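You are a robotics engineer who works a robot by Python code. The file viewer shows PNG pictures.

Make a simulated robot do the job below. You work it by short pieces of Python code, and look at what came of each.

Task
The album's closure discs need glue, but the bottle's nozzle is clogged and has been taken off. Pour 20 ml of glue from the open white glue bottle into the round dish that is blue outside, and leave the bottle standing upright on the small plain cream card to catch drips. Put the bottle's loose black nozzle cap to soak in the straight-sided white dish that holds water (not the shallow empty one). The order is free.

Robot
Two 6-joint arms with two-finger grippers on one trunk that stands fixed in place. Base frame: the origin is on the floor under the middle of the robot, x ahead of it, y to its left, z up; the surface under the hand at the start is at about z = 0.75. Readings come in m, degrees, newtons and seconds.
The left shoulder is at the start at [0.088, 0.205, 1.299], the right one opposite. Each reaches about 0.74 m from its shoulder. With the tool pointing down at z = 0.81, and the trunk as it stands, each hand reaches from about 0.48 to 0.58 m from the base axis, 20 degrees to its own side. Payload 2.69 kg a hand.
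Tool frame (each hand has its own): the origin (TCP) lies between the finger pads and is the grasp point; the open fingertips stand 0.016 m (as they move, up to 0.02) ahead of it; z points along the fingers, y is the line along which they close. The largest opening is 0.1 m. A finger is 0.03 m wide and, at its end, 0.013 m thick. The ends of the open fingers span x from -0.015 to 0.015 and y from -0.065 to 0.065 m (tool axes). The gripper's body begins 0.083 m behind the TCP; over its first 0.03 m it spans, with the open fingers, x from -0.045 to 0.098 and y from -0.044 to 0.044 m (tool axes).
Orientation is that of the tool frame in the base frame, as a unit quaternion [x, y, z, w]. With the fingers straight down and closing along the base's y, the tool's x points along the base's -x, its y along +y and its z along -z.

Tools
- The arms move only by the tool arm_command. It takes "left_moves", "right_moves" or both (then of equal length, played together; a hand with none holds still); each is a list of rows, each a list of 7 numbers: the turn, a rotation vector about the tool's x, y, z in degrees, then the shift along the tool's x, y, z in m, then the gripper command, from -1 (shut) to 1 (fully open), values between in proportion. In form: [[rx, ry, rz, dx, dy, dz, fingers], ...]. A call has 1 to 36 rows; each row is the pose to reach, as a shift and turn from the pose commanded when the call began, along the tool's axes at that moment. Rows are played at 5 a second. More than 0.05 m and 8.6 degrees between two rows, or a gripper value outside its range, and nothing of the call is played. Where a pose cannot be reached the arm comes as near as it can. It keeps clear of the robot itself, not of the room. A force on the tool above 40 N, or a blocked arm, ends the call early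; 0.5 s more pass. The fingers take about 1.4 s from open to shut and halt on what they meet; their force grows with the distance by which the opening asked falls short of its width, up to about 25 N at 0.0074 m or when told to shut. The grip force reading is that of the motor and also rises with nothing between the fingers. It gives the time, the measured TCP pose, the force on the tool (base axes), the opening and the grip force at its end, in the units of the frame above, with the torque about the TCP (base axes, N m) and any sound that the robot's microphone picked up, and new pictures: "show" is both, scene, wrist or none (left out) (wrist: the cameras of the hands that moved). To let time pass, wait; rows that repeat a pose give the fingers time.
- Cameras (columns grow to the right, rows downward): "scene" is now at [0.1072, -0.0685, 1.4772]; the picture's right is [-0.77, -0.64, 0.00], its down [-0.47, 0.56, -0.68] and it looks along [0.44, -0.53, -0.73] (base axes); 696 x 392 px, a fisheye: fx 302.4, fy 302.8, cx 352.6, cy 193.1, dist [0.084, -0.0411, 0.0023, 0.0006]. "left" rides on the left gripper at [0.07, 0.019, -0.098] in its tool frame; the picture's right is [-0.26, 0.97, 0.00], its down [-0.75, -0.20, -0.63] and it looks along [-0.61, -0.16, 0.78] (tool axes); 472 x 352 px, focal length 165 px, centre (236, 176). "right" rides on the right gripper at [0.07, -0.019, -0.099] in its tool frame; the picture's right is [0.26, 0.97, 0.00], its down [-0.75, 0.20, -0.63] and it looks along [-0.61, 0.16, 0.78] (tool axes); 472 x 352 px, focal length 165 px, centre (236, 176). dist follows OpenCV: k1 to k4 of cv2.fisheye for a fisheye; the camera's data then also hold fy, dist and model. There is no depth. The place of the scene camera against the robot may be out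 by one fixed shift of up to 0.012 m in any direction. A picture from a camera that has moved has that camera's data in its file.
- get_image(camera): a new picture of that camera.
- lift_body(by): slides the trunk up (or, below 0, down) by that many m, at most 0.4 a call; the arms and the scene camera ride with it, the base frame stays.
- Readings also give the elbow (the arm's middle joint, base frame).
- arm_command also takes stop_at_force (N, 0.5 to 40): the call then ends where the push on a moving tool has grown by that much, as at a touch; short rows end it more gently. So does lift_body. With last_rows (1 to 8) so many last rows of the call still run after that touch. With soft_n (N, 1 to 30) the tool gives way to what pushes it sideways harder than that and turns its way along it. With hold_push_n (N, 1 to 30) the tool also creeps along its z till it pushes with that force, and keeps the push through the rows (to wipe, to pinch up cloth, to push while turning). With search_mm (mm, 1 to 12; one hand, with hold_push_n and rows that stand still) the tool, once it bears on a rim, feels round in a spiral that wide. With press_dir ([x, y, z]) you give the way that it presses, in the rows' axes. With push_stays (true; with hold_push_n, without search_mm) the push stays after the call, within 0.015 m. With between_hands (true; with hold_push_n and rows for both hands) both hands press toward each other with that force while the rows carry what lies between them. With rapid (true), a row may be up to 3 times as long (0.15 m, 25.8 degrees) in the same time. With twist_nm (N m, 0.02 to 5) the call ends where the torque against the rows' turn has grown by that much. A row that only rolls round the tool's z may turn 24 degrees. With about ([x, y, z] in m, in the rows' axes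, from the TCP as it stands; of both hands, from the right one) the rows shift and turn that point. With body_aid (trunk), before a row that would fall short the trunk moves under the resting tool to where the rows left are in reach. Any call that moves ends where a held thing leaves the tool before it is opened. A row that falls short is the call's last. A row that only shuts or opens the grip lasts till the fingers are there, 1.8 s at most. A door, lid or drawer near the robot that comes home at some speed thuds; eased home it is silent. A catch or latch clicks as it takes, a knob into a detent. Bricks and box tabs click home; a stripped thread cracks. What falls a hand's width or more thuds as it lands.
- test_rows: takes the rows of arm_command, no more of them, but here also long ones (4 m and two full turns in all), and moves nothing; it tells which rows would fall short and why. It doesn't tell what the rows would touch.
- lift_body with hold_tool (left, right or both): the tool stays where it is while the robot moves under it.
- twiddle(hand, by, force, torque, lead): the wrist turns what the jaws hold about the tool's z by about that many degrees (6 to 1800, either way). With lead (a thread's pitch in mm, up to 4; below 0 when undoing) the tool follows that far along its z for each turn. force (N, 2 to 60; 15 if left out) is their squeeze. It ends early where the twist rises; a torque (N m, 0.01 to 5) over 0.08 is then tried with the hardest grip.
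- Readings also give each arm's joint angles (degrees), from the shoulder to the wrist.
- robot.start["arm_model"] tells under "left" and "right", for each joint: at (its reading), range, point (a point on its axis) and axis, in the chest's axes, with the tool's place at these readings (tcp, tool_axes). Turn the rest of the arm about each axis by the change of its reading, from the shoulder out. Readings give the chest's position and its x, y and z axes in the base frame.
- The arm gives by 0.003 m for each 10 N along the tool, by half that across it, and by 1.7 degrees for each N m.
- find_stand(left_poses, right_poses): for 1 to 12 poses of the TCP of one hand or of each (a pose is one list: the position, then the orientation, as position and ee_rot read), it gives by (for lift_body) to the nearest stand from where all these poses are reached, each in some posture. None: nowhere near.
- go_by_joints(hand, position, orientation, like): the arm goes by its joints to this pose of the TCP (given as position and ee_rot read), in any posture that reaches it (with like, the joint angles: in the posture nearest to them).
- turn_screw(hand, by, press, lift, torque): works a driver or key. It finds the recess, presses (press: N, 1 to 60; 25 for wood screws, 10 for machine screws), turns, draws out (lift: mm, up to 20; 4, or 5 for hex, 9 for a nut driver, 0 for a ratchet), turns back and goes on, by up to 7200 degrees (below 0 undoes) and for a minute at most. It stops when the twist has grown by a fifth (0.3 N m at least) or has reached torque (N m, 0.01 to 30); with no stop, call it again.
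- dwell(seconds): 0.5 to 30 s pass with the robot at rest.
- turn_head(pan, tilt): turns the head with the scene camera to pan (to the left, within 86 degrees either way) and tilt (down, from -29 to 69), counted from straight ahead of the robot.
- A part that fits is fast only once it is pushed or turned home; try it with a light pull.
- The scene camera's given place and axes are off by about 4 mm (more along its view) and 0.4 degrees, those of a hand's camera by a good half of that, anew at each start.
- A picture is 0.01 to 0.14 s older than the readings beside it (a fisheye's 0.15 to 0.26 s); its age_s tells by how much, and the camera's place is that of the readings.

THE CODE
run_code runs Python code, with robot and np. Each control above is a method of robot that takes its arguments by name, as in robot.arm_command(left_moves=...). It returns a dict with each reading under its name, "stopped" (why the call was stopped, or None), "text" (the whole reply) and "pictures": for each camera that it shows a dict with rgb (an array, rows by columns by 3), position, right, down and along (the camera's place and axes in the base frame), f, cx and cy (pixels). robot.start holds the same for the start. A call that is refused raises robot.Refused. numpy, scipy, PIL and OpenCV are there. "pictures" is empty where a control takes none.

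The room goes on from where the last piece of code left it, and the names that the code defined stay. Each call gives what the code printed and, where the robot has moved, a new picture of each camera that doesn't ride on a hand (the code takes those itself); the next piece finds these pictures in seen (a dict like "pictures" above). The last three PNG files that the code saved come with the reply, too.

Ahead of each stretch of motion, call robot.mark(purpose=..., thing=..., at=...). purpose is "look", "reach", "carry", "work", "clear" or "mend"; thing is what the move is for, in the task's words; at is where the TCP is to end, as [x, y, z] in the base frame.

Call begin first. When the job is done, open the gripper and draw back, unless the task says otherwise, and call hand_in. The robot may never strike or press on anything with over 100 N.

Request:
begin()

```text
The code runs in /workdir/runs/start0.
time_s: 0.0
left_position: [0.5229, -0.0639, 1.2201]
left_ee_rot: [0.001, 1.0, -0.001, -0.001]
left_contact_force: [0.5, -0.1, -0.5]
left_torque: [0.0, 0.0, -0.02]
left_grip_width: 0.0999
left_finger_force: 0.1
left_joint angles: [106.1, -2.0, 0.0, 12.2, -157.0, 110.0, -151.9]
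left_elbow: [0.3427, 0.0853, 1.3677]
right_position: [0.2356, -0.3013, 1.1086]
right_ee_rot: [-0.001, 1.0, -0.001, 0.0]
right_contact_force: [0.7, 0.2, 0.1]
right_torque: [-0.03, 0.0, 0.0]
right_grip_width: 0.1001
right_finger_force: 0.1
right_joint angles: [-0.3, 107.8, 0.0, 137.8, -78.2, 76.8, -133.8]
right_elbow: [0.0999, -0.4864, 1.3624]
trunk travel left (down, up): [-0.833, 0.107]
chest position: [0.0007, -0.0004, 1.2749]
chest axes: [[1.0, 0.0002, -0.0001], [-0.0002, 1.0, 0.0002], [0.0001, -0.0002, 1.0]]
head pan, tilt: [-50.1, 46.8]
at 0 s; pictures: scene
```

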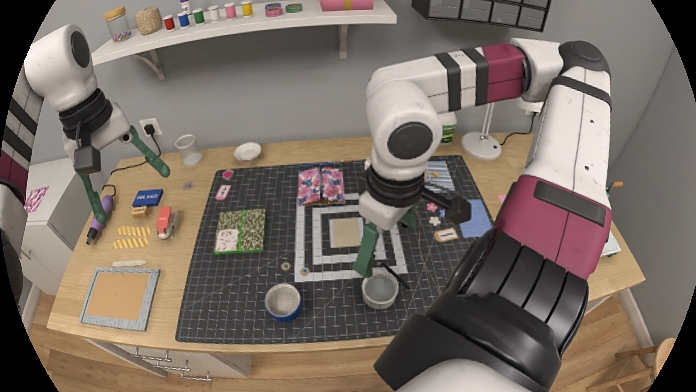

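```python
import cv2, json
from PIL import Image
print(robot.start.keys())
for k,v in robot.start.items():
    if k not in ('pictures','text'): print(k, v)
def save(p,name,scale=2,crop=None):
    im=p['rgb'] if isinstance(p,dict) else p
    if crop: im=im[crop[1]:crop[3],crop[0]:crop[2]]
    im=cv2.resize(np.ascontiguousarray(im),None,fx=scale,fy=scale,interpolation=cv2.INTER_CUBIC)
    Image.fromarray(im).save(name)
P={}
for c in ['scene','left','right']:
    r=robot.get_image(camera=c)
    P[c]=r['pictures'][c]
    print(c,{k:v for k,v in P[c].items() if k!='rgb'})
    save(P[c],c+'.png',2.5)
```

```text
dict_keys(['stopped', 'text', 'time_s', 'left_position', 'left_ee_rot', 'left_contact_force', 'left_torque', 'left_grip_width', 'left_finger_force', 'left_joint angles', 'left_elbow', 'right_position', 'right_ee_rot', 'right_contact_force', 'right_torque', 'right_grip_width', 'right_finger_force', 'right_joint angles', 'right_elbow', 'trunk travel left (down, up)', 'chest position', 'chest axes', 'head pan, tilt', 'pictures', 'arm_model'])
stopped None
time_s 0.0
left_position [0.5229, -0.0639, 1.2201]
left_ee_rot [0.001, 1.0, -0.001, -0.001]
left_contact_force [0.5, -0.1, -0.5]
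left_torque [0.0, 0.0, -0.02]
left_grip_width 0.0999
left_finger_force 0.1
left_joint angles [106.1, -2.0, 0.0, 12.2, -157.0, 110.0, -151.9]
left_elbow [0.3427, 0.0853, 1.3677]
right_position [0.2356, -0.3013, 1.1086]
right_ee_rot [-0.001, 1.0, -0.001, 0.0]
right_contact_force [0.7, 0.2, 0.1]
right_torque [-0.03, 0.0, 0.0]
right_grip_width 0.1001
right_finger_force 0.1
right_joint angles [-0.3, 107.8, 0.0, 137.8, -78.2, 76.8, -133.8]
right_elbow [0.0999, -0.4864, 1.3624]
trunk travel left (down, up) [-0.833, 0.107]
chest position [0.0007, -0.0004, 1.2749]
chest axes [[1.0, 0.0002, -0.0001], [-0.0002, 1.0, 0.0002], [0.0001, -0.0002, 1.0]]
head pan, tilt [-50.1, 46.8]
arm_model {'left': {'at': [106.12, -1.96, 0.0, 12.15, -157.02, 110.05, -151.89], 'range': [[-66.0, 170.0], [-23.0, 147.0], [0.0, 0.0], [2.0, 144.0], [-164.0, 164.0], [-115.0, 115.0], [-172.0, 172.0]], 'point': [[0.0698, 0.1483, 0.0], [0.0881, 0.2053, 0.0232], [0.1664, 0.1716, 0.0365], [0.3415, 0.0851, 0.0927], [0.4166, 0.0572, 0.0948], [0.5225, -0.0637, 0.1498], [0.5225, -0.0637, 0.0948]], 'axis': [[0.0, -0.9554, -0.2953], [-0.2777, -0.2837, 0.9178], [0.0, 0.0, 0.0], [-0.315, -0.8757, -0.366], [-0.8287, 0.4418, -0.3436], [0.4706, 0.8823, -0.0007], [-0.0004, 0.001, 1.0]], 'slides': [False, False, False, False, False, False, False], 'tcp': [0.5225, -0.0639, -0.0552], 'tool_axes': [[-1.0, -0.0005, -0.0004], [-0.0005, 1.0, -0.001], [0.0004, -0.001, -1.0]]}, 'right': {'at': [-0.32, 107.75, 0.0, 137.78, -78.21, 76.83, -133.79], 'range': [[-66.0, 170.0], [-23.0, 147.0], [0.0, 0.0], [2.0, 144.0], [-164.0, 164.0], [-115.0, 115.0], [-172.0, 172.0]], 'point': [[0.0698, -0.1478, 0.0001], [0.0697, -0.212, 0.0001], [0.0697, -0.2942, 0.0264], [0.0972, -0.486, 0.0877], [0.1682, -0.4506, 0.076], [0.2346, -0.2986, 0.0391], [0.2346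, -0.2988, -0.0159]], 'axis': [[0.0, -0.9553, 0.2957], [-1.0, 0.0017, 0.0053], [0.0, 0.0, 0.0], [0.0055, 0.3051, 0.9523], [0.6719, 0.7042, -0.2295], [-0.7238, 0.69, -0.0023], [0.0005, -0.0028, -1.0]], 'slides': [False, False, False, False, False, False, False], 'tcp': [0.2347, -0.2992, -0.1659], 'tool_axes': [[-1.0, -0.0029, -0.0005], [-0.0029, 1.0, -0.0028], [0.0005, -0.0028, -1.0]]}}
scene {'position': array([ 0.1072, -0.0685,  1.4772]), 'right': array([-0.7675, -0.6411,  0.    ]), 'down': array([-0.4673,  0.5594, -0.6846]), 'along': array([ 0.4389, -0.5254, -0.7289]), 'f': 302.4, 'cx': 352.6, 'cy': 193.1, 'fy': 302.8, 'dist': array([ 0.084 , -0.0411,  0.0023,  0.0006]), 'model': 'fisheye', 'age_s': 0.236}
left {'position': array([ 0.4528, -0.046 ,  1.3178]), 'right': array([ 2.570e-01,  9.665e-01, -6.000e-04]), 'down': array([ 0.7519, -0.1996,  0.6283]), 'along': array([ 0.6071, -0.162 , -0.778 ]), 'f': 164.7, 'cx': 236.0, 'cy': 176.0, 'age_s': 0.024}
right {'position': array([ 0.1636, -0.3184,  1.207 ]), 'right': array([-0.2616,  0.9652, -0.0024]), 'down': array([0.7492, 0.2047, 0.6298]), 'along': array([ 0.6084,  0.163 , -0.7767]), 'f': 164.7, 'cx': 236.0, 'cy': 176.0, 'age_s': 0.027}
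at 0 s; pictures: scene.png, left.png, right.png
```

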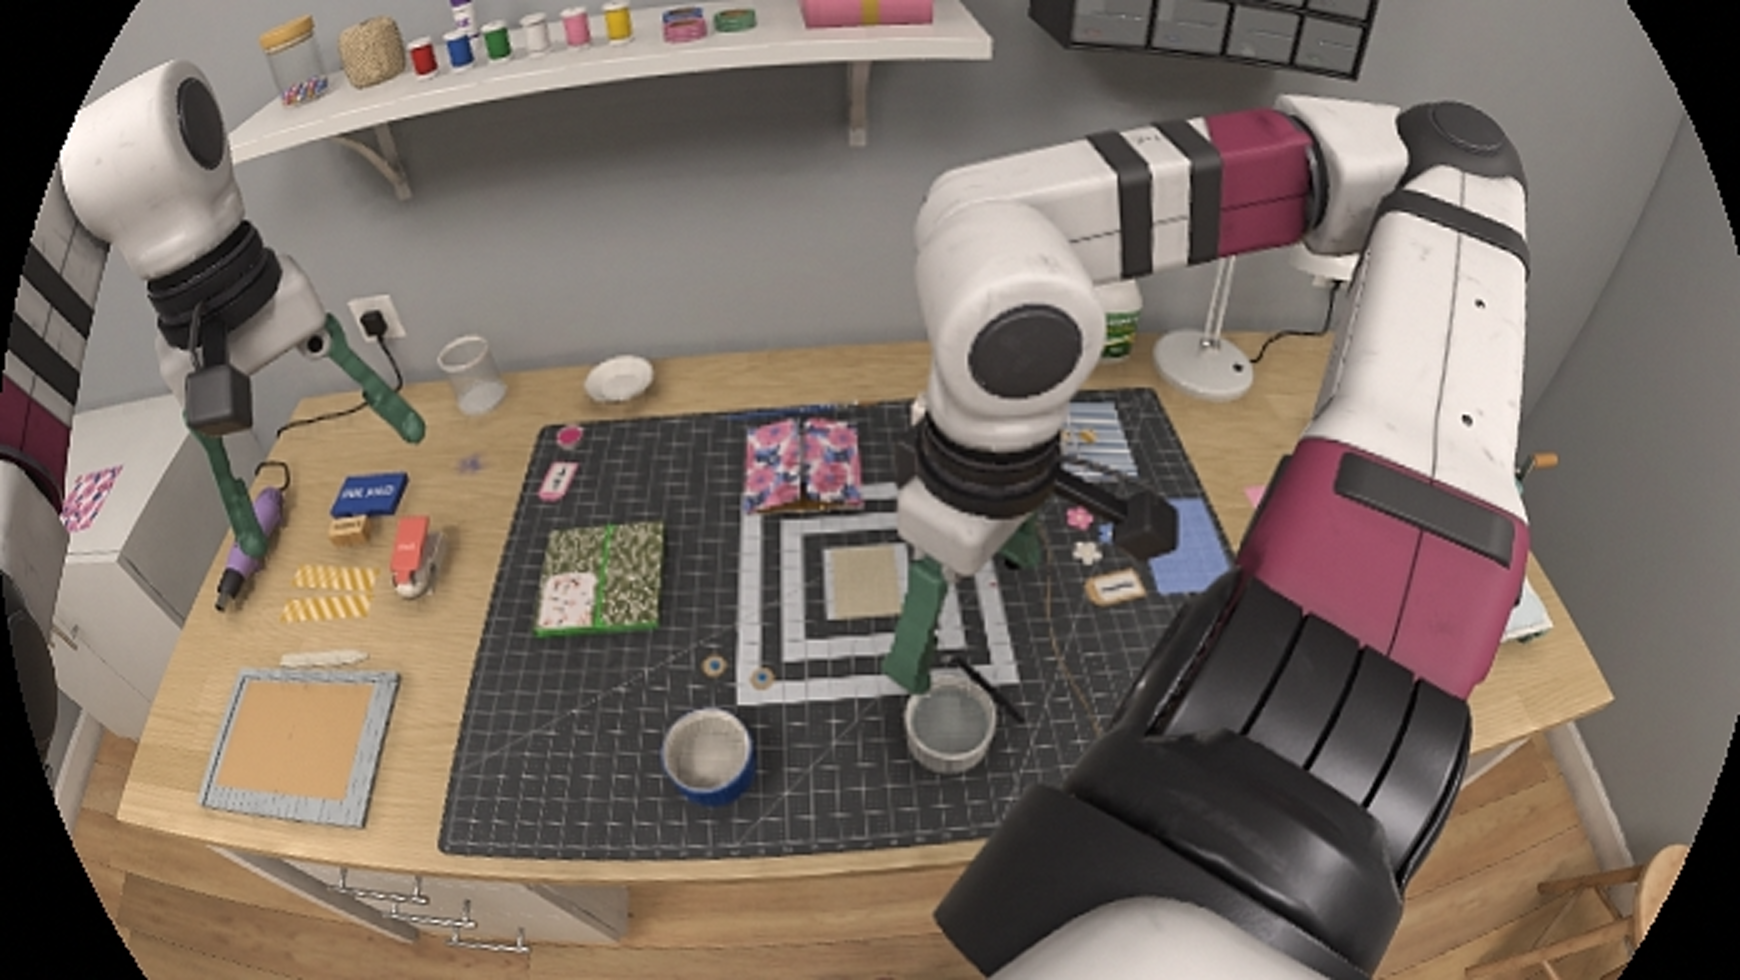

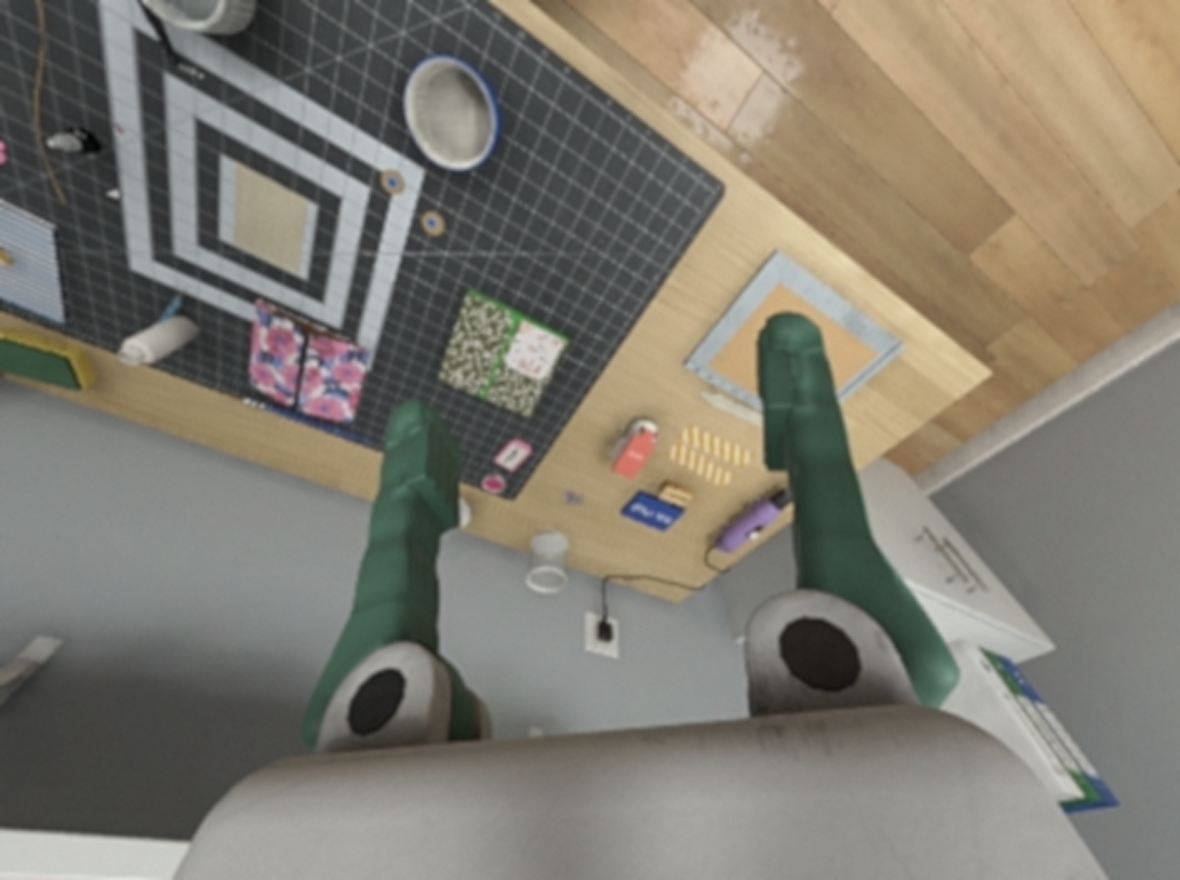

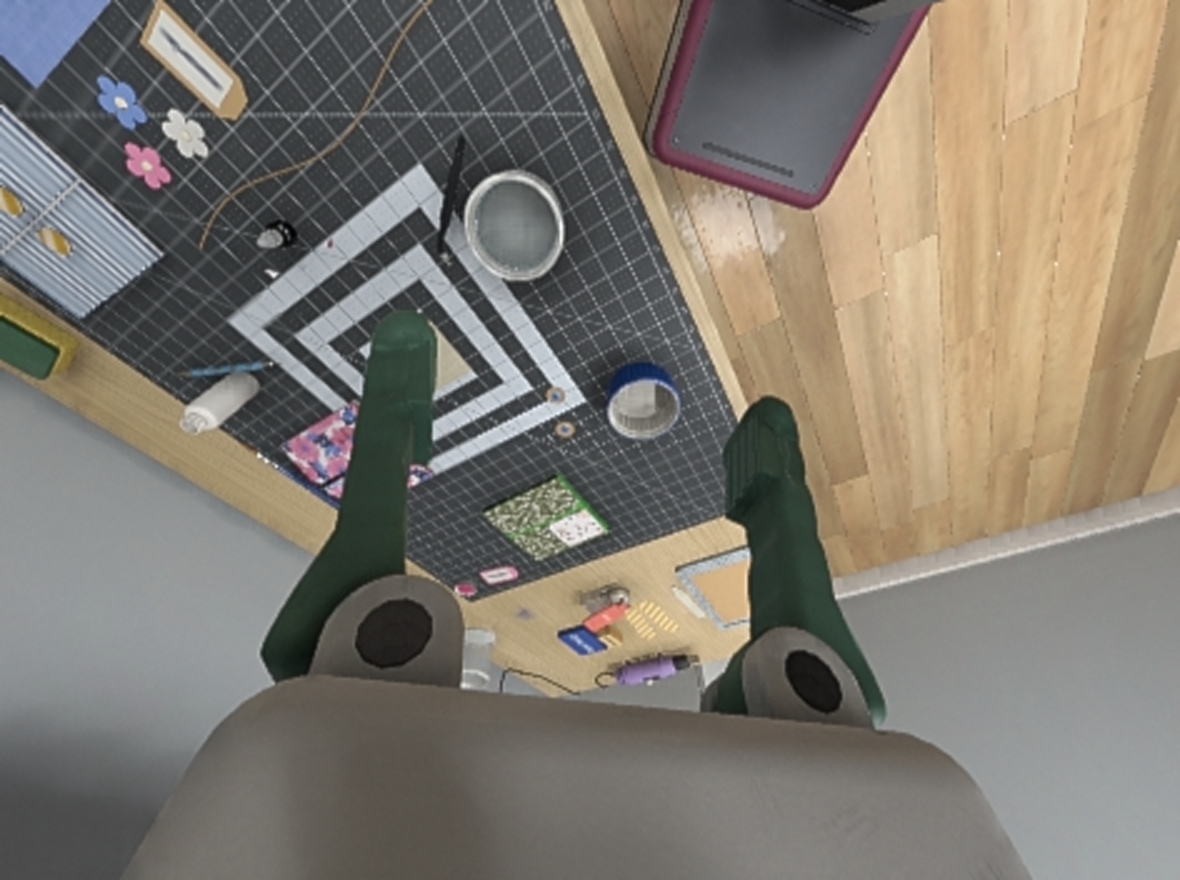

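```python
from scipy.spatial.transform import Rotation as Rot
def ray(p,u,v):
    if p.get('model')=='fisheye':
        K=np.array([[p['f'],0,p['cx']],[0,p['fy'],p['cy']],[0,0,1.]])
        xy=cv2.fisheye.undistortPoints(np.array([[[u,v]]],float),K,np.array(p['dist'],float))[0,0]
    else:
        xy=[(u-p['cx'])/p['f'],(v-p['cy'])/p['f']]
    d=xy[0]*np.array(p['right'])+xy[1]*np.array(p['down'])+np.array(p['along'])
    return np.array(p['position']),d/np.linalg.norm(d)
def onz(p,u,v,z=0.75):
    o,d=ray(p,u,v); return o+d*(z-o[2])/d[2]
def proj(p,X):
    X=np.atleast_2d(X)-np.array(p['position'])
    c=np.stack([X@np.array(p['right']),X@np.array(p['down']),X@np.array(p['along'])],1)
    if p.get('model')=='fisheye':
        r=np.hypot(c[:,0],c[:,1]); th=np.arctan2(r,c[:,2]); k=p['dist']
        td=th*(1+k[0]*th**2+k[1]*th**4+k[2]*th**6+k[3]*th**8)
        s=td/np.maximum(r,1e-9)
        return np.stack([p['f']*c[:,0]*s+p['cx'],p['fy']*c[:,1]*s+p['cy']],1)
    return np.stack([p['f']*c[:,0]/c[:,2]+p['cx'],p['f']*c[:,1]/c[:,2]+p['cy']],1)
def tri(obs):
    A=np.zeros((3,3));b=np.zeros(3);R=[]
    for p,u,v in obs:
        o,d=ray(p,u,v);M=np.eye(3)-np.outer(d,d);A+=M;b+=M@o;R.append((o,M))
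    X=np.linalg.solve(A,b)
    return X,[round(float(np.linalg.norm(M@(X-o))),4) for o,M in R]
def zoom(p,name,crop,scale=8,step=10,pts=None):
    im=p['rgb'][crop[1]:crop[3],crop[0]:crop[2]]
    im=cv2.resize(np.ascontiguousarray(im),None,fx=scale,fy=scale,interpolation=cv2.INTER_CUBIC)
    for u in range((crop[0]//step+1)*step,crop[2],step):
        x=int((u-crop[0]+.5)*scale); cv2.line(im,(x,0),(x,8),(255,255,0),1); cv2.putText(im,str(u),(x-12,20),0,0.4,(255,255,0),1)
    for v in range((crop[1]//step+1)*step,crop[3],step):
        y=int((v-crop[1]+.5)*scale); cv2.line(im,(0,y),(8,y),(255,255,0),1); cv2.putText(im,str(v),(10,y+4),0,0.4,(255,255,0),1)
    if pts is not None:
        for q in proj(p,pts):
            cv2.circle(im,(int((q[0]-crop[0]+.5)*scale),int((q[1]-crop[1]+.5)*scale)),1,(255,0,0),-1)
    Image.fromarray(im).save(name)
zoom(P['right'],'a.png',(55,60,175,190),8)
zoom(P['left'],'b.png',(0,30,140,160),8)
zoom(P['scene'],'c.png',(250,140,450,330),6)
```

```text
at 0 s; pictures: a.png, b.png, c.png
```

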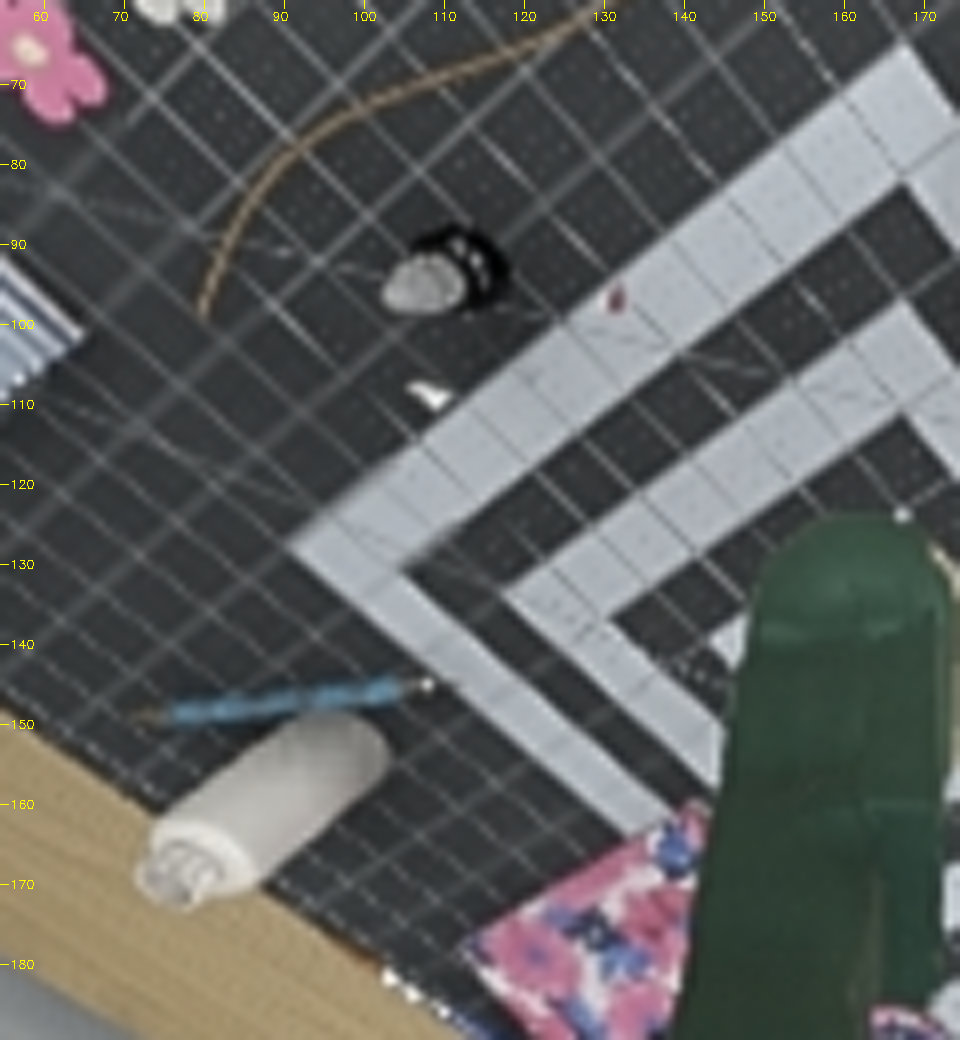

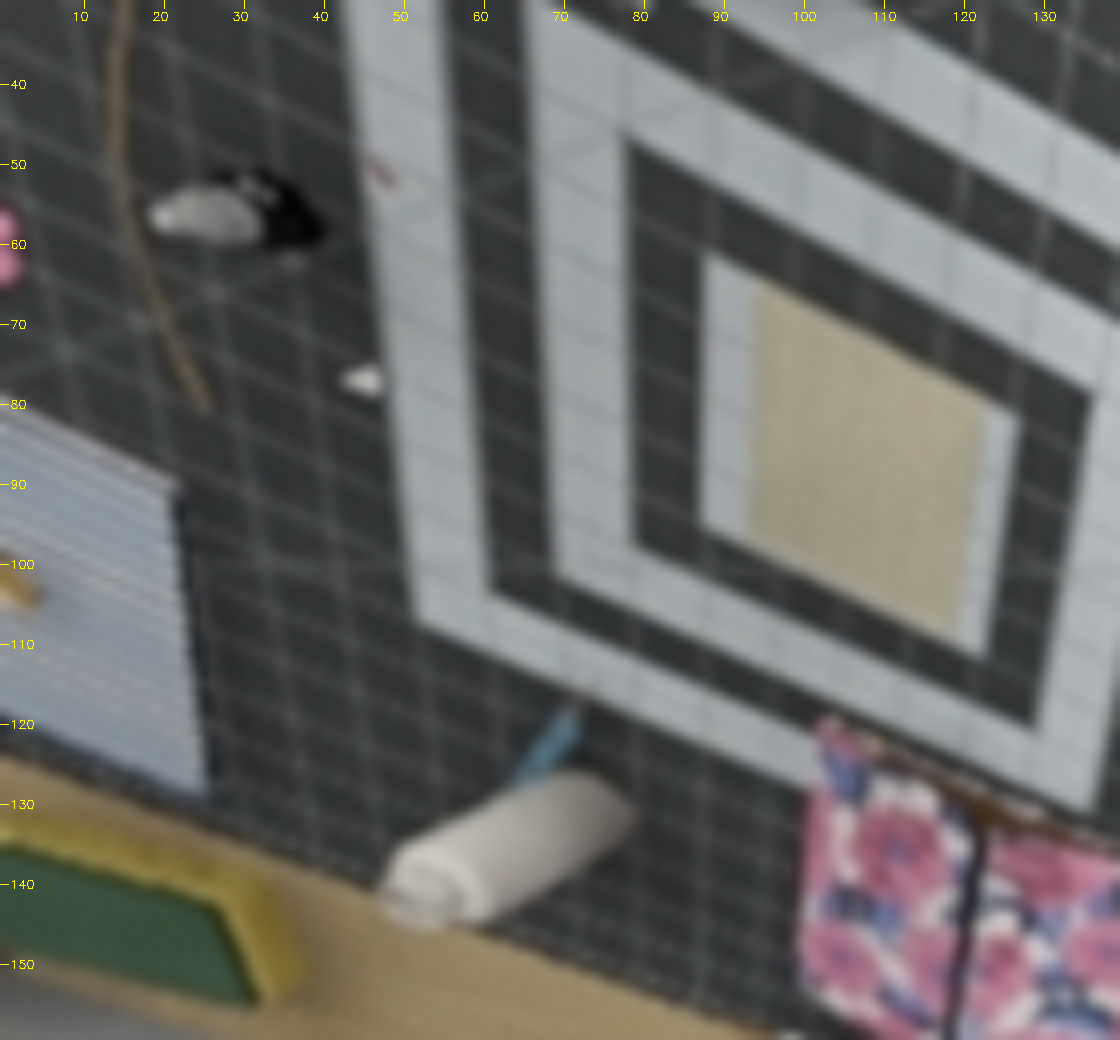

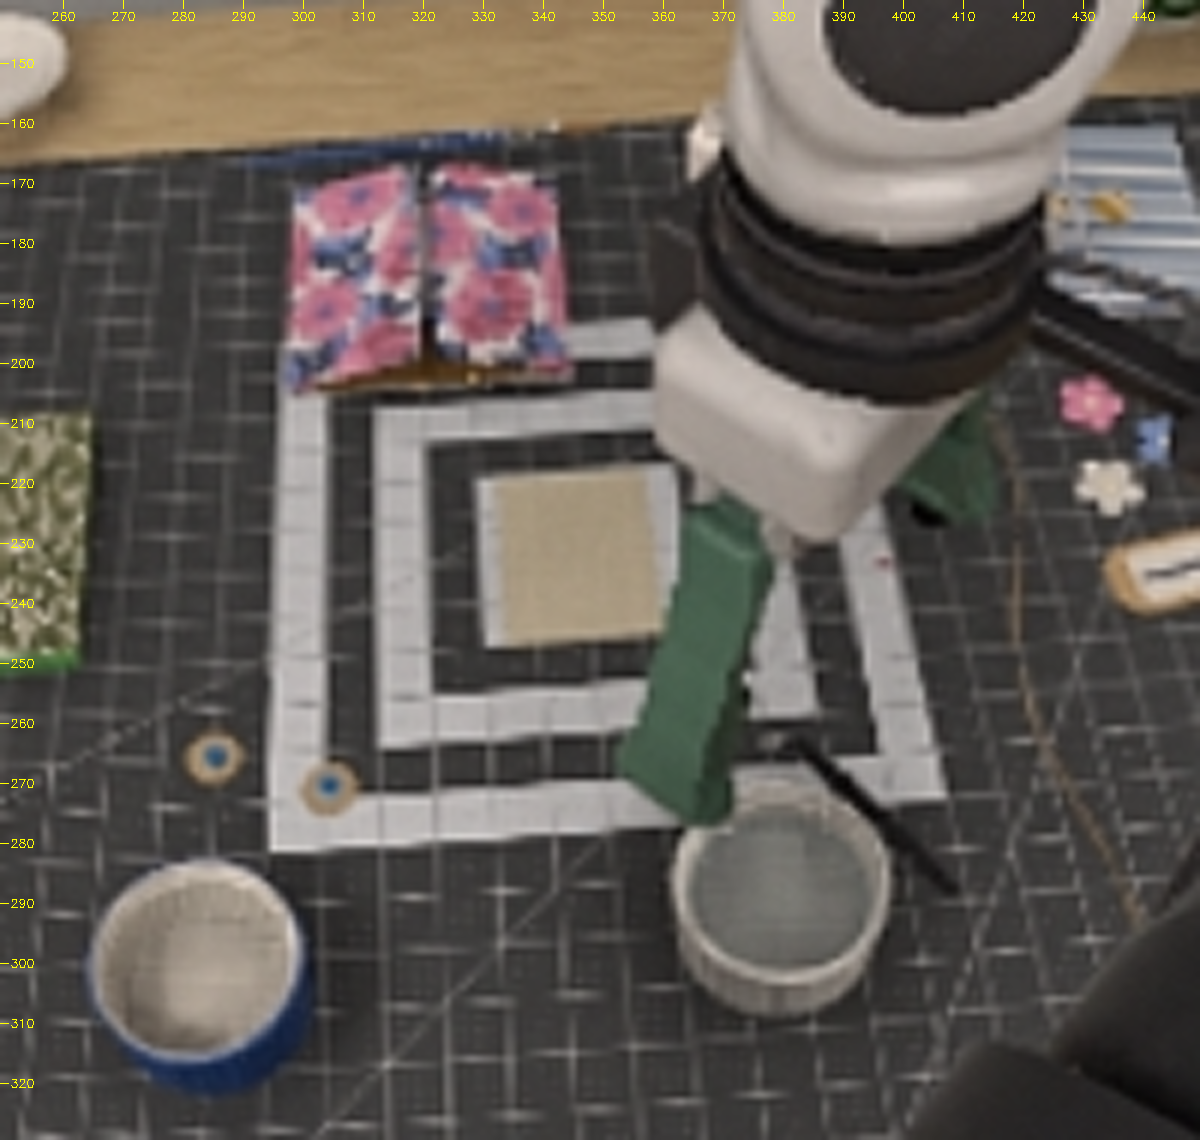

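```python
np.set_printoptions(precision=4,suppress=True,linewidth=160)
S,L,R=P['scene'],P['left'],P['right']
print('sq nr',tri([(S,407,272.5),(R,167.5,64.5)]))
print('sq fr',tri([(L,51.3,107.3),(R,90.3,128.2)]))
print('red',tri([(S,396.7,233),(L,47,51),(R,131.5,97)]))
print('disc',tri([(S,285.3,265.7),(L,432/2.5-.3,223/2.5-.3),(R,566/2.5-.3,430/2.5-.3)]))
for a,b in [((332.5,218.5),(119,110)),((357,217),(93,97.8)),((333,247),(122.8,79.3)),((359.5,245.5),(94.3,64.5))]:
    print('card',tri([(S,*a),(L,*b)]),onz(S,*a,0.752))
print('bottle top',tri([(R,76.5,169.5),(L,52,142.5)]))
print('bottle shoulder',tri([(R,80,166.5),(L,55,140)]))
print('bottle base',onz(R,97,153.5,.752),onz(L,72.5,131,.752))
print('cap tip',tri([(R,103.5,96.2),(L,19.3,56.5)]))
print('cap base',onz(R,112.5,93,.752),onz(L,33,56,.752))
print('blue rim',tri([(S,282.3,299.7),(L,451/2.5,113/2.5),(R,643/2.5,408/2.5)]))
print('white rim',tri([(S,379.7,287),(R,514/2.5,225/2.5)]))
def ortho(p,name,x0=0.0,x1=0.8,y0=-0.9,y1=0.0,z=0.752,res=0.001):
    xs=np.arange(x1,x0,-res);ys=np.arange(y1,y0,-res)
    Y,X=np.meshgrid(ys,xs)
    q=proj(p,np.stack([X.ravel(),Y.ravel(),np.full(X.size,z)],1)).astype(np.float32)
    im=cv2.remap(p['rgb'],q[:,0].reshape(X.shape),q[:,1].reshape(X.shape),cv2.INTER_CUBIC)
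    for x in np.arange(np.ceil(x0*10)/10,x1,0.1):
        r=int((x1-x)/res);cv2.line(im,(0,r),(15,r),(255,255,0));cv2.putText(im,'x%.1f'%x,(16,r+4),0,.4,(255,255,0))
    for y in np.arange(np.ceil(y0*10)/10,y1,0.1):
        c=int((y1-y)/res);cv2.line(im,(c,0),(c,15),(255,255,0));cv2.putText(im,'y%.1f'%y,(c-15,26),0,.4,(255,255,0))
    Image.fromarray(im).save(name)
ortho(S,'a.png',-0.3,1.0,-1.1,0.3);ortho(R,'b.png');ortho(L,'c.png')
```

```text
sq nr (array([ 0.2439, -0.4624,  0.748 ]), [0.0001, 0.0001])
sq fr (array([ 0.4554, -0.6703,  0.7589]), [0.0006, 0.0006])
red (array([ 0.3376, -0.5468,  0.7574]), [0.0011, 0.0005, 0.0007])
disc (array([ 0.5082, -0.2622,  0.756 ]), [0.0003, 0.0009, 0.0008])
card (array([ 0.5206, -0.4676,  0.7548]), [0.001, 0.001]) [ 0.5228 -0.4702  0.752 ]
card (array([ 0.467 , -0.52  ,  0.7557]), [0.0004, 0.0004]) [ 0.4691 -0.5228  0.752 ]
card (array([ 0.4475, -0.3901,  0.7616]), [0.0001, 0.0001]) [ 0.4521 -0.3945  0.752 ]
card (array([ 0.3954, -0.4442,  0.7586]), [0.0007, 0.0007]) [ 0.3977 -0.4469  0.752 ]
bottle top (array([ 0.5396, -0.6709,  0.8463]), [0.0005, 0.0005])
bottle shoulder (array([ 0.5374, -0.6693,  0.8345]), [0.0003, 0.0003])
bottle base [ 0.5478 -0.6776  0.752 ] [ 0.5402 -0.6821  0.752 ]
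cap tip (array([ 0.3362, -0.5883,  0.7985]), [0.0003, 0.0003])
cap base [ 0.3415 -0.595   0.752 ] [ 0.3348 -0.5993  0.752 ]
blue rim (array([ 0.422 , -0.1819,  0.7939]), [0.0008, 0.001, 0.0007])
white rim (array([ 0.2661, -0.365 ,  0.7856]), [0.0013, 0.0013])
at 0 s; pictures: a.png, b.png, c.png
```

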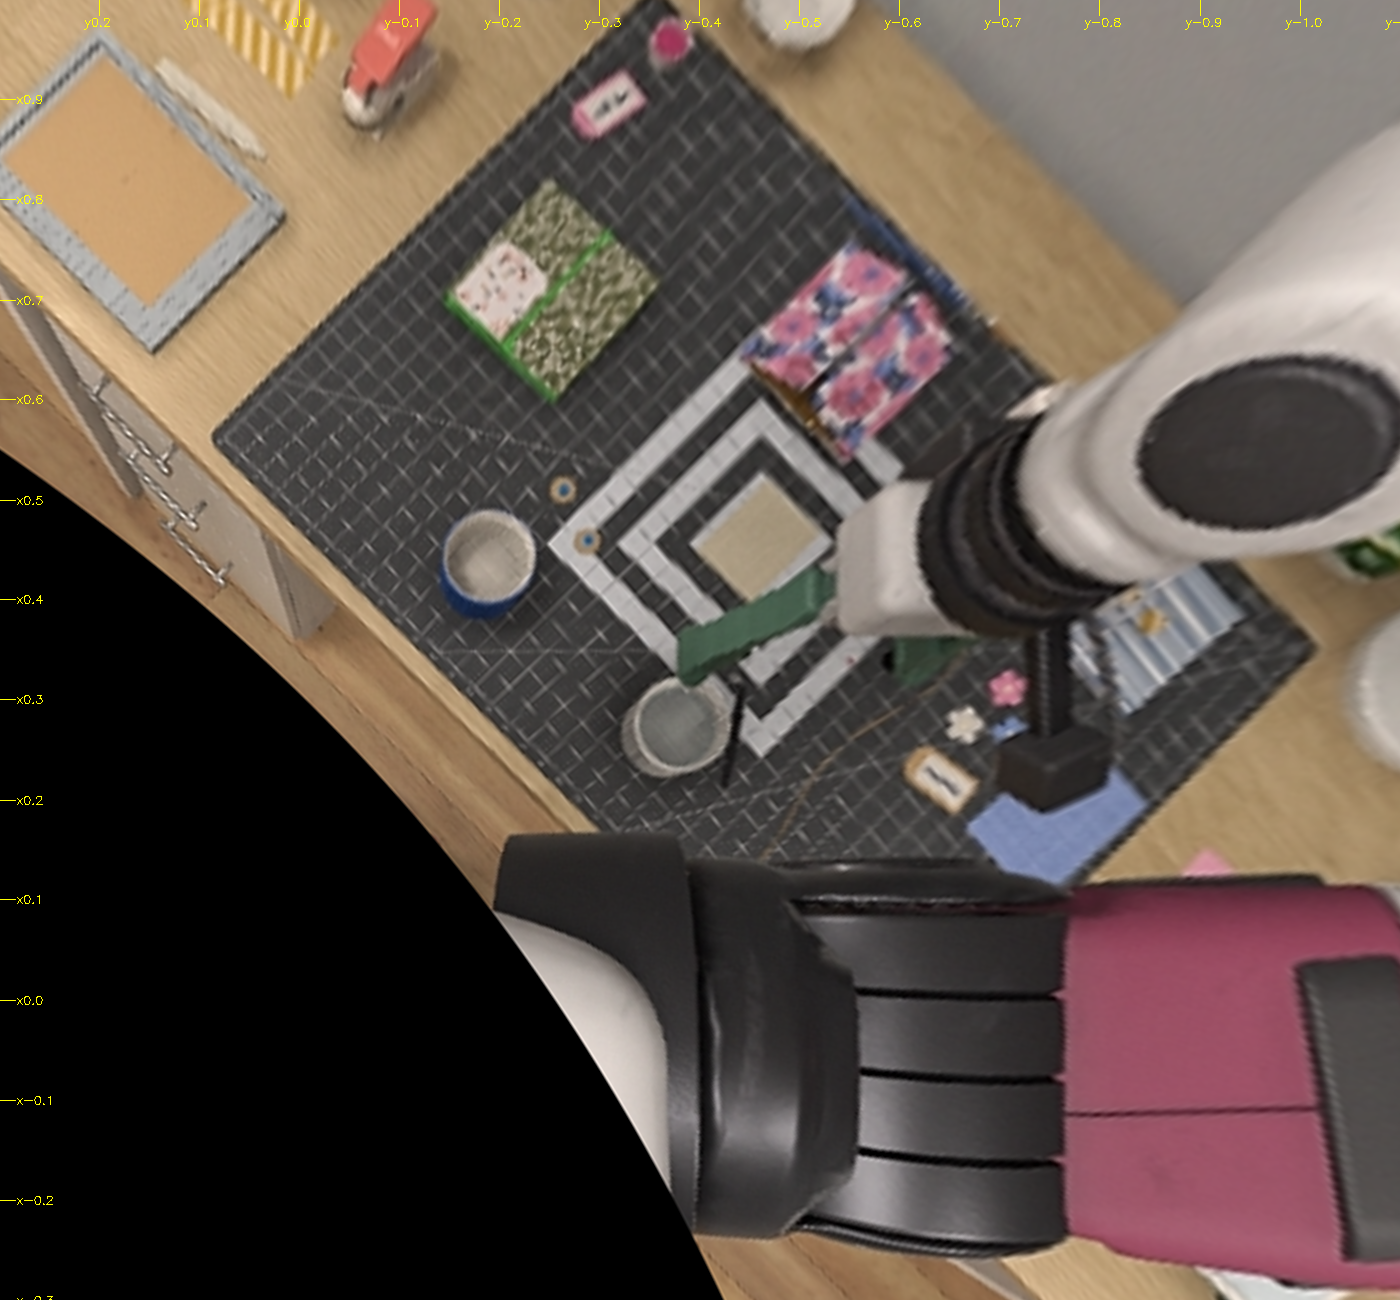

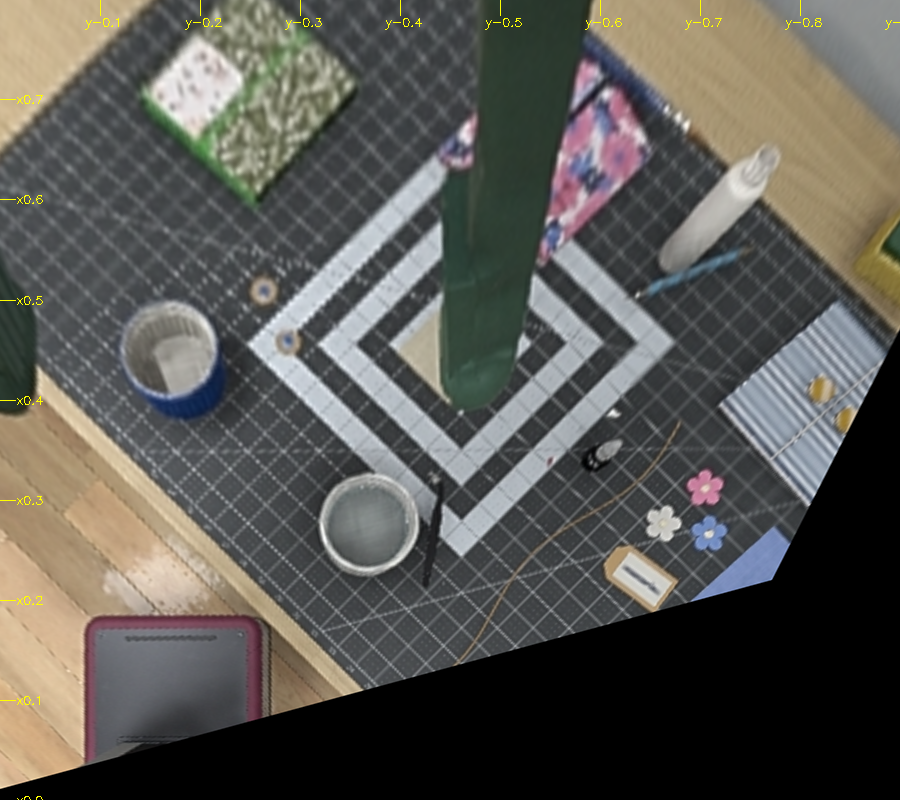

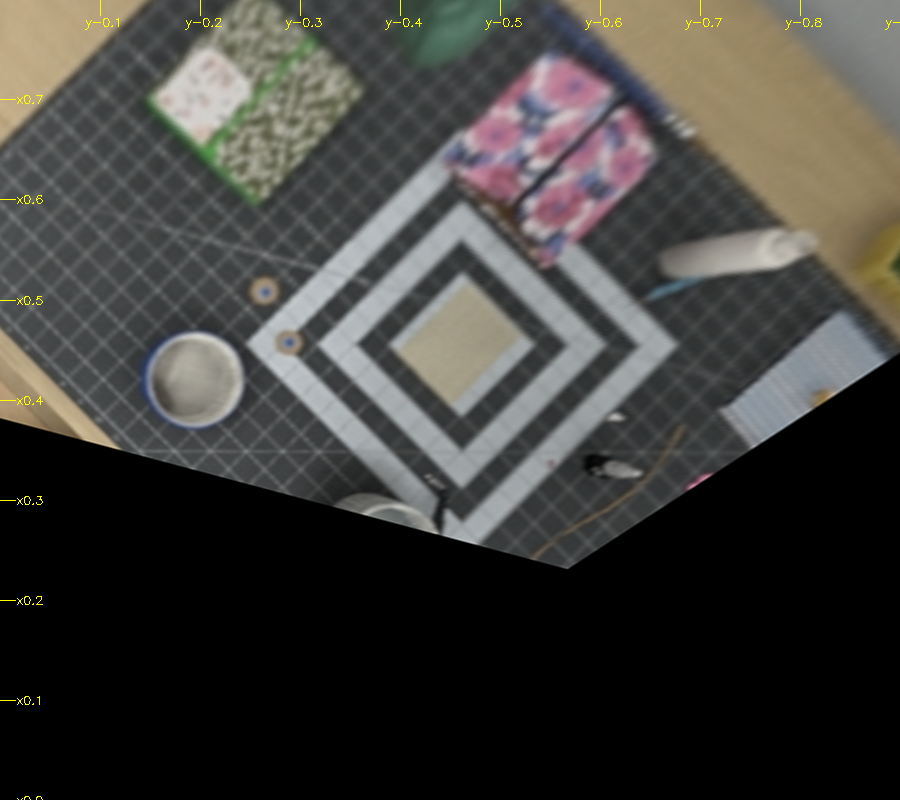

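```python
zoom(R,'a.png',(170,50,290,190),8)
zoom(L,'b.png',(150,10,215,80),12)
AM=robot.start['arm_model']
def fk(q,hand='right',cz=1.2749,allpts=False):
    m=AM[hand]; Rm=np.eye(3); t=np.zeros(3); pts=[]
    for i in range(7):
        a=np.array(m['axis'][i]); p=np.array(m['point'][i])
        pts.append(Rm@p+t)
        if np.linalg.norm(a)<.5: continue
        Ri=Rot.from_rotvec(a/np.linalg.norm(a)*np.radians(q[i]-m['at'][i])).as_matrix()
        t=Rm@(p-Ri@p)+t; Rm=Rm@Ri
    c=np.array([0.0007,-0.0004,cz])
    pos=Rm@np.array(m['tcp'])+t+c; Rt=Rm@np.array(m['tool_axes']).T
    if allpts: return pos,Rt,np.array(pts)+c
    return pos,Rt
from scipy.optimize import least_squares
IDX=[0,1,3,4,5,6]
def ik(pos,Rt,q0,hand='right',cz=1.2749):
    rg=np.array(AM[hand]['range'])[IDX]
    def f(x):
        q=np.zeros(7);q[IDX]=x
        p,Rr=fk(q,hand,cz)
        return np.r_[(p-pos),0.2*Rot.from_matrix(Rr@Rt.T).as_rotvec()]
    s=least_squares(f,np.clip(np.array(q0,float)[IDX],rg[:,0]+.01,rg[:,1]-.01),bounds=(rg[:,0],rg[:,1]),x_scale=30,max_nfev=60)
    q=np.zeros(7);q[IDX]=s.x
    return q,float(np.linalg.norm(s.fun))
def Rtool(yaw,pitch,roll=0):
    # yaw: heading of the fingers (of tool x when pointing down); pitch: below level; roll about tool z
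    y,p=np.radians([yaw,pitch]); a=np.array([np.cos(y),np.sin(y),0]);u=np.array([0,0,1.])
    z=np.cos(p)*a-np.sin(p)*u; x=np.sin(p)*a+np.cos(p)*u
    return np.stack([x,np.cross(z,x),z],1)@Rot.from_euler('z',roll,degrees=True).as_matrix()
q0=np.array(robot.start['right_joint angles'])
print(fk(q0))
for cz in (1.10,1.05,1.0):
    print('cz',cz)
    for yaw in (180,135,90,45):
        q,e=ik(np.array([.338,-.593,.778]),Rtool(yaw,90),q0,cz=cz);print(' cap',yaw,q.round(0),round(e,4),fk(q,cz=cz,allpts=True)[2][3])
    for yaw in (135,90,45,0):
        q,e=ik(np.array([.266,-.365,.785]),Rtool(yaw,90),q0,cz=cz);print(' dish',yaw,q.round(0),round(e,4),fk(q,cz=cz,allpts=True)[2][3])
    for pitch in (15,25,35):
      for yaw in (-60,-45,-30):
        q,e=ik(np.array([.54,-.675,.795]),Rtool(yaw,pitch),[30,90,0,60,-80,30,0],cz=cz);print(' bottle',pitch,yaw,q.round(0),round(e,4),fk(q,cz=cz,allpts=True)[2][3])
```

```text
(array([ 0.2354, -0.2996,  1.1091]), array([[-1.    , -0.0035,  0.001 ],
       [-0.0035,  1.    , -0.0032],
       [-0.001 , -0.0032, -1.    ]]))
cz 1.1
 cap 180 [ -10.   80.    0.   85. -113.   71. -172.] 0.0834 [ 0.07   -0.4962  1.0468]
 cap 135 [  10.   71.    0.   49. -110.   85. -171.] 0.0 [ 0.13   -0.4819  1.0129]
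 cap 90 [  10.   71.    0.   49. -110.   85. -126.] 0.0 [ 0.13   -0.4819  1.0129]
 cap 45 [  10.   71.    0.   49. -110.   85.  -81.] 0.0 [ 0.1301 -0.4819  1.0129]
 dish 135 [ -11.   71.    0.  118. -112.   89. -112.] 0.0 [ 0.061  -0.4845  1.0036]
 dish 90 [ -11.   71.    0.  118. -112.   89.  -67.] 0.0 [ 0.061  -0.4845  1.0036]
 dish 45 [ -11.   71.    0.  118. -112.   89.  -22.] 0.0 [ 0.061  -0.4845  1.0035]
 dish 0 [-17.  15.   0. 143. 164. 115.  -7.] 0.1315 [ 0.008  -0.287   0.8277]
 bottle 15 -60 [ 40.  41.   0.   2. -94. -23. -37.] 0.0026 [ 0.272  -0.375   0.9602]
 bottle 15 -45 [  29.   48.    0.   17. -128.   -8.   -4.] 0.0 [ 0.2243 -0.4136  0.9546]
 bottle 15 -30 [  32.   42.    0.   14.    4.   16. -145.] 0.0002 [ 0.2437 -0.3883  0.9427]
 bottle 25 -60 [  46.   52.    0.    2. -164.    9.   30.] 0.0271 [ 0.2739 -0.4096  1.0167]
 bottle 25 -45 [  29.   54.    0.   30. -157.   15.   28.] 0.0 [ 0.2154 -0.4309  0.9718]
 bottle 25 -30 [  32.   46.    0.   12.  -40.   14. -100.] 0.0 [ 0.2356 -0.404   0.9531]
 bottle 35 -60 [  50.   53.    0.    2. -164.   20.   29.] 0.0099 [ 0.2816 -0.4081  1.0304]
 bottle 35 -45 [  35.   54.    0.   20. -136.   21.    4.] 0.0 [ 0.234  -0.4288  0.9897]
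 bottle 35 -30 [ 38.  51.   0.   2. -72.  22. -72.] 0.0016 [ 0.2518 -0.4146  0.9883]
cz 1.05
 cap 180 [ -13.   89.    0.   86. -104.   71. -172.] 0.0794 [ 0.0737 -0.501   1.0418]
 cap 135 [   9.   77.    0.   53. -105.   90. -168.] 0.0 [ 0.1238 -0.4908  0.9919]
 cap 90 [   9.   77.    0.   53. -105.   90. -123.] 0.0 [ 0.1238 -0.4908  0.9919]
 cap 45 [   9.   77.    0.   53. -105.   90.  -78.] 0.0 [ 0.1238 -0.4908  0.9919]
 dish 135 [ -11.   85.    0.  121. -100.   84. -107.] 0.0 [ 0.073  -0.4997  1.0208]
 dish 90 [ -11.   85.    0.  121. -100.   84.  -62.] 0.0 [ 0.0731 -0.4997  1.0207]
 dish 45 [ -11.   85.    0.  121. -100.   84.  -17.] 0.0 [ 0.0731 -0.4997  1.0207]
 dish 0 [-15.  17.   0. 144. 164. 115.  -7.] 0.1533 [ 0.02   -0.2974  0.7784]
 bottle 15 -60 [  28.   59.    0.   42. -164.   29.   43.] 0.0502 [ 0.2033 -0.447   0.9391]
 bottle 15 -45 [  23.   58.    0.   44. -164.   16.   40.] 0.0145 [ 0.1875 -0.4485  0.9269]
 bottle 15 -30 [  20.   47.    0.   42.   -9.   -1. -124.] 0.0003 [ 0.1884 -0.4164  0.8799]
 bottle 25 -60 [  30.   59.    0.   44. -164.   39.   44.] 0.0275 [ 0.2113 -0.4449  0.9436]
 bottle 25 -45 [  25.   59.    0.   45. -157.   27.   34.] 0.0 [ 0.1926 -0.4498  0.934 ]
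 bottle 25 -30 [ 23.  56.   0.  30. -83.  15. -47.] 0.0 [ 0.1914 -0.4415  0.9176]
 bottle 35 -60 [  36.   58.    0.   38. -164.   46.   40.] 0.007 [ 0.2331 -0.4369  0.9551]
 bottle 35 -45 [  30.   60.    0.   37. -143.   35.   17.] 0.0 [ 0.2104 -0.4484  0.9503]
 bottle 35 -30 [  30.   60.    0.   25. -102.   28.  -32.] 0.0 [ 0.2085 -0.4475  0.946 ]
cz 1.0
 cap 180 [ -14.   98.    0.   86.  -95.   71. -172.] 0.0789 [ 0.0813 -0.4987  1.0352]
 cap 135 [  10.   83.    0.   55. -101.   94. -166.] 0.0 [ 0.1218 -0.4958  0.9713]
 cap 90 [  10.   83.    0.   55. -101.   94. -121.] 0.0 [ 0.1218 -0.4958  0.9713]
 cap 45 [  10.   83.    0.   55. -101.   94.  -76.] 0.0 [ 0.1218 -0.4958  0.9713]
 dish 135 [ -18.  108.    0.  122.  -83.   66. -107.] 0.0039 [ 0.0925 -0.4879  1.0828]
 dish 90 [-18. 108.   0. 122. -83.  66. -62.] 0.0038 [ 0.0925 -0.4879  1.0828]
 dish 45 [-18. 108.   0. 122. -83.  66. -17.] 0.0038 [ 0.0925 -0.4879  1.0828]
 dish 0 [  4. -23.   0. 144.  97. 115. -58.] 0.1805 [ 0.1166 -0.0992  0.738 ]
 bottle 15 -60 [  25.   64.    0.   56. -164.   41.   48.] 0.0431 [ 0.1874 -0.4615  0.9051]
 bottle 15 -45 [  20.   64.    0.   56. -164.   28.   46.] 0.0095 [ 0.1721 -0.4636  0.8954]
 bottle 15 -30 [ 17.  58.   0.  41. -73.   7. -52.] 0.0 [ 0.1681 -0.4495  0.8641]
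 bottle 25 -60 [  30.   63.    0.   54. -164.   49.   46.] 0.0202 [ 0.2032 -0.4556  0.9086]
 bottle 25 -45 [  24.   64.    0.   53. -153.   35.   35.] 0.0 [ 0.1828 -0.4632  0.9047]
 bottle 25 -30 [  21.   64.    0.   40. -103.   22.  -20.] 0.0 [ 0.174  -0.4635  0.8968]
 bottle 35 -60 [  37.   61.    0.   46. -164.   55.   41.] 0.0008 [ 0.2288 -0.4455  0.9198]
 bottle 35 -45 [  30.   65.    0.   45. -142.   43.   20.] 0.0 [ 0.2016 -0.4604  0.9198]
 bottle 35 -30 [  28.   66.    0.   35. -110.   35.  -18.] 0.0 [ 0.1945 -0.463   0.9178]
at 0 s; pictures: a.png, b.png
```

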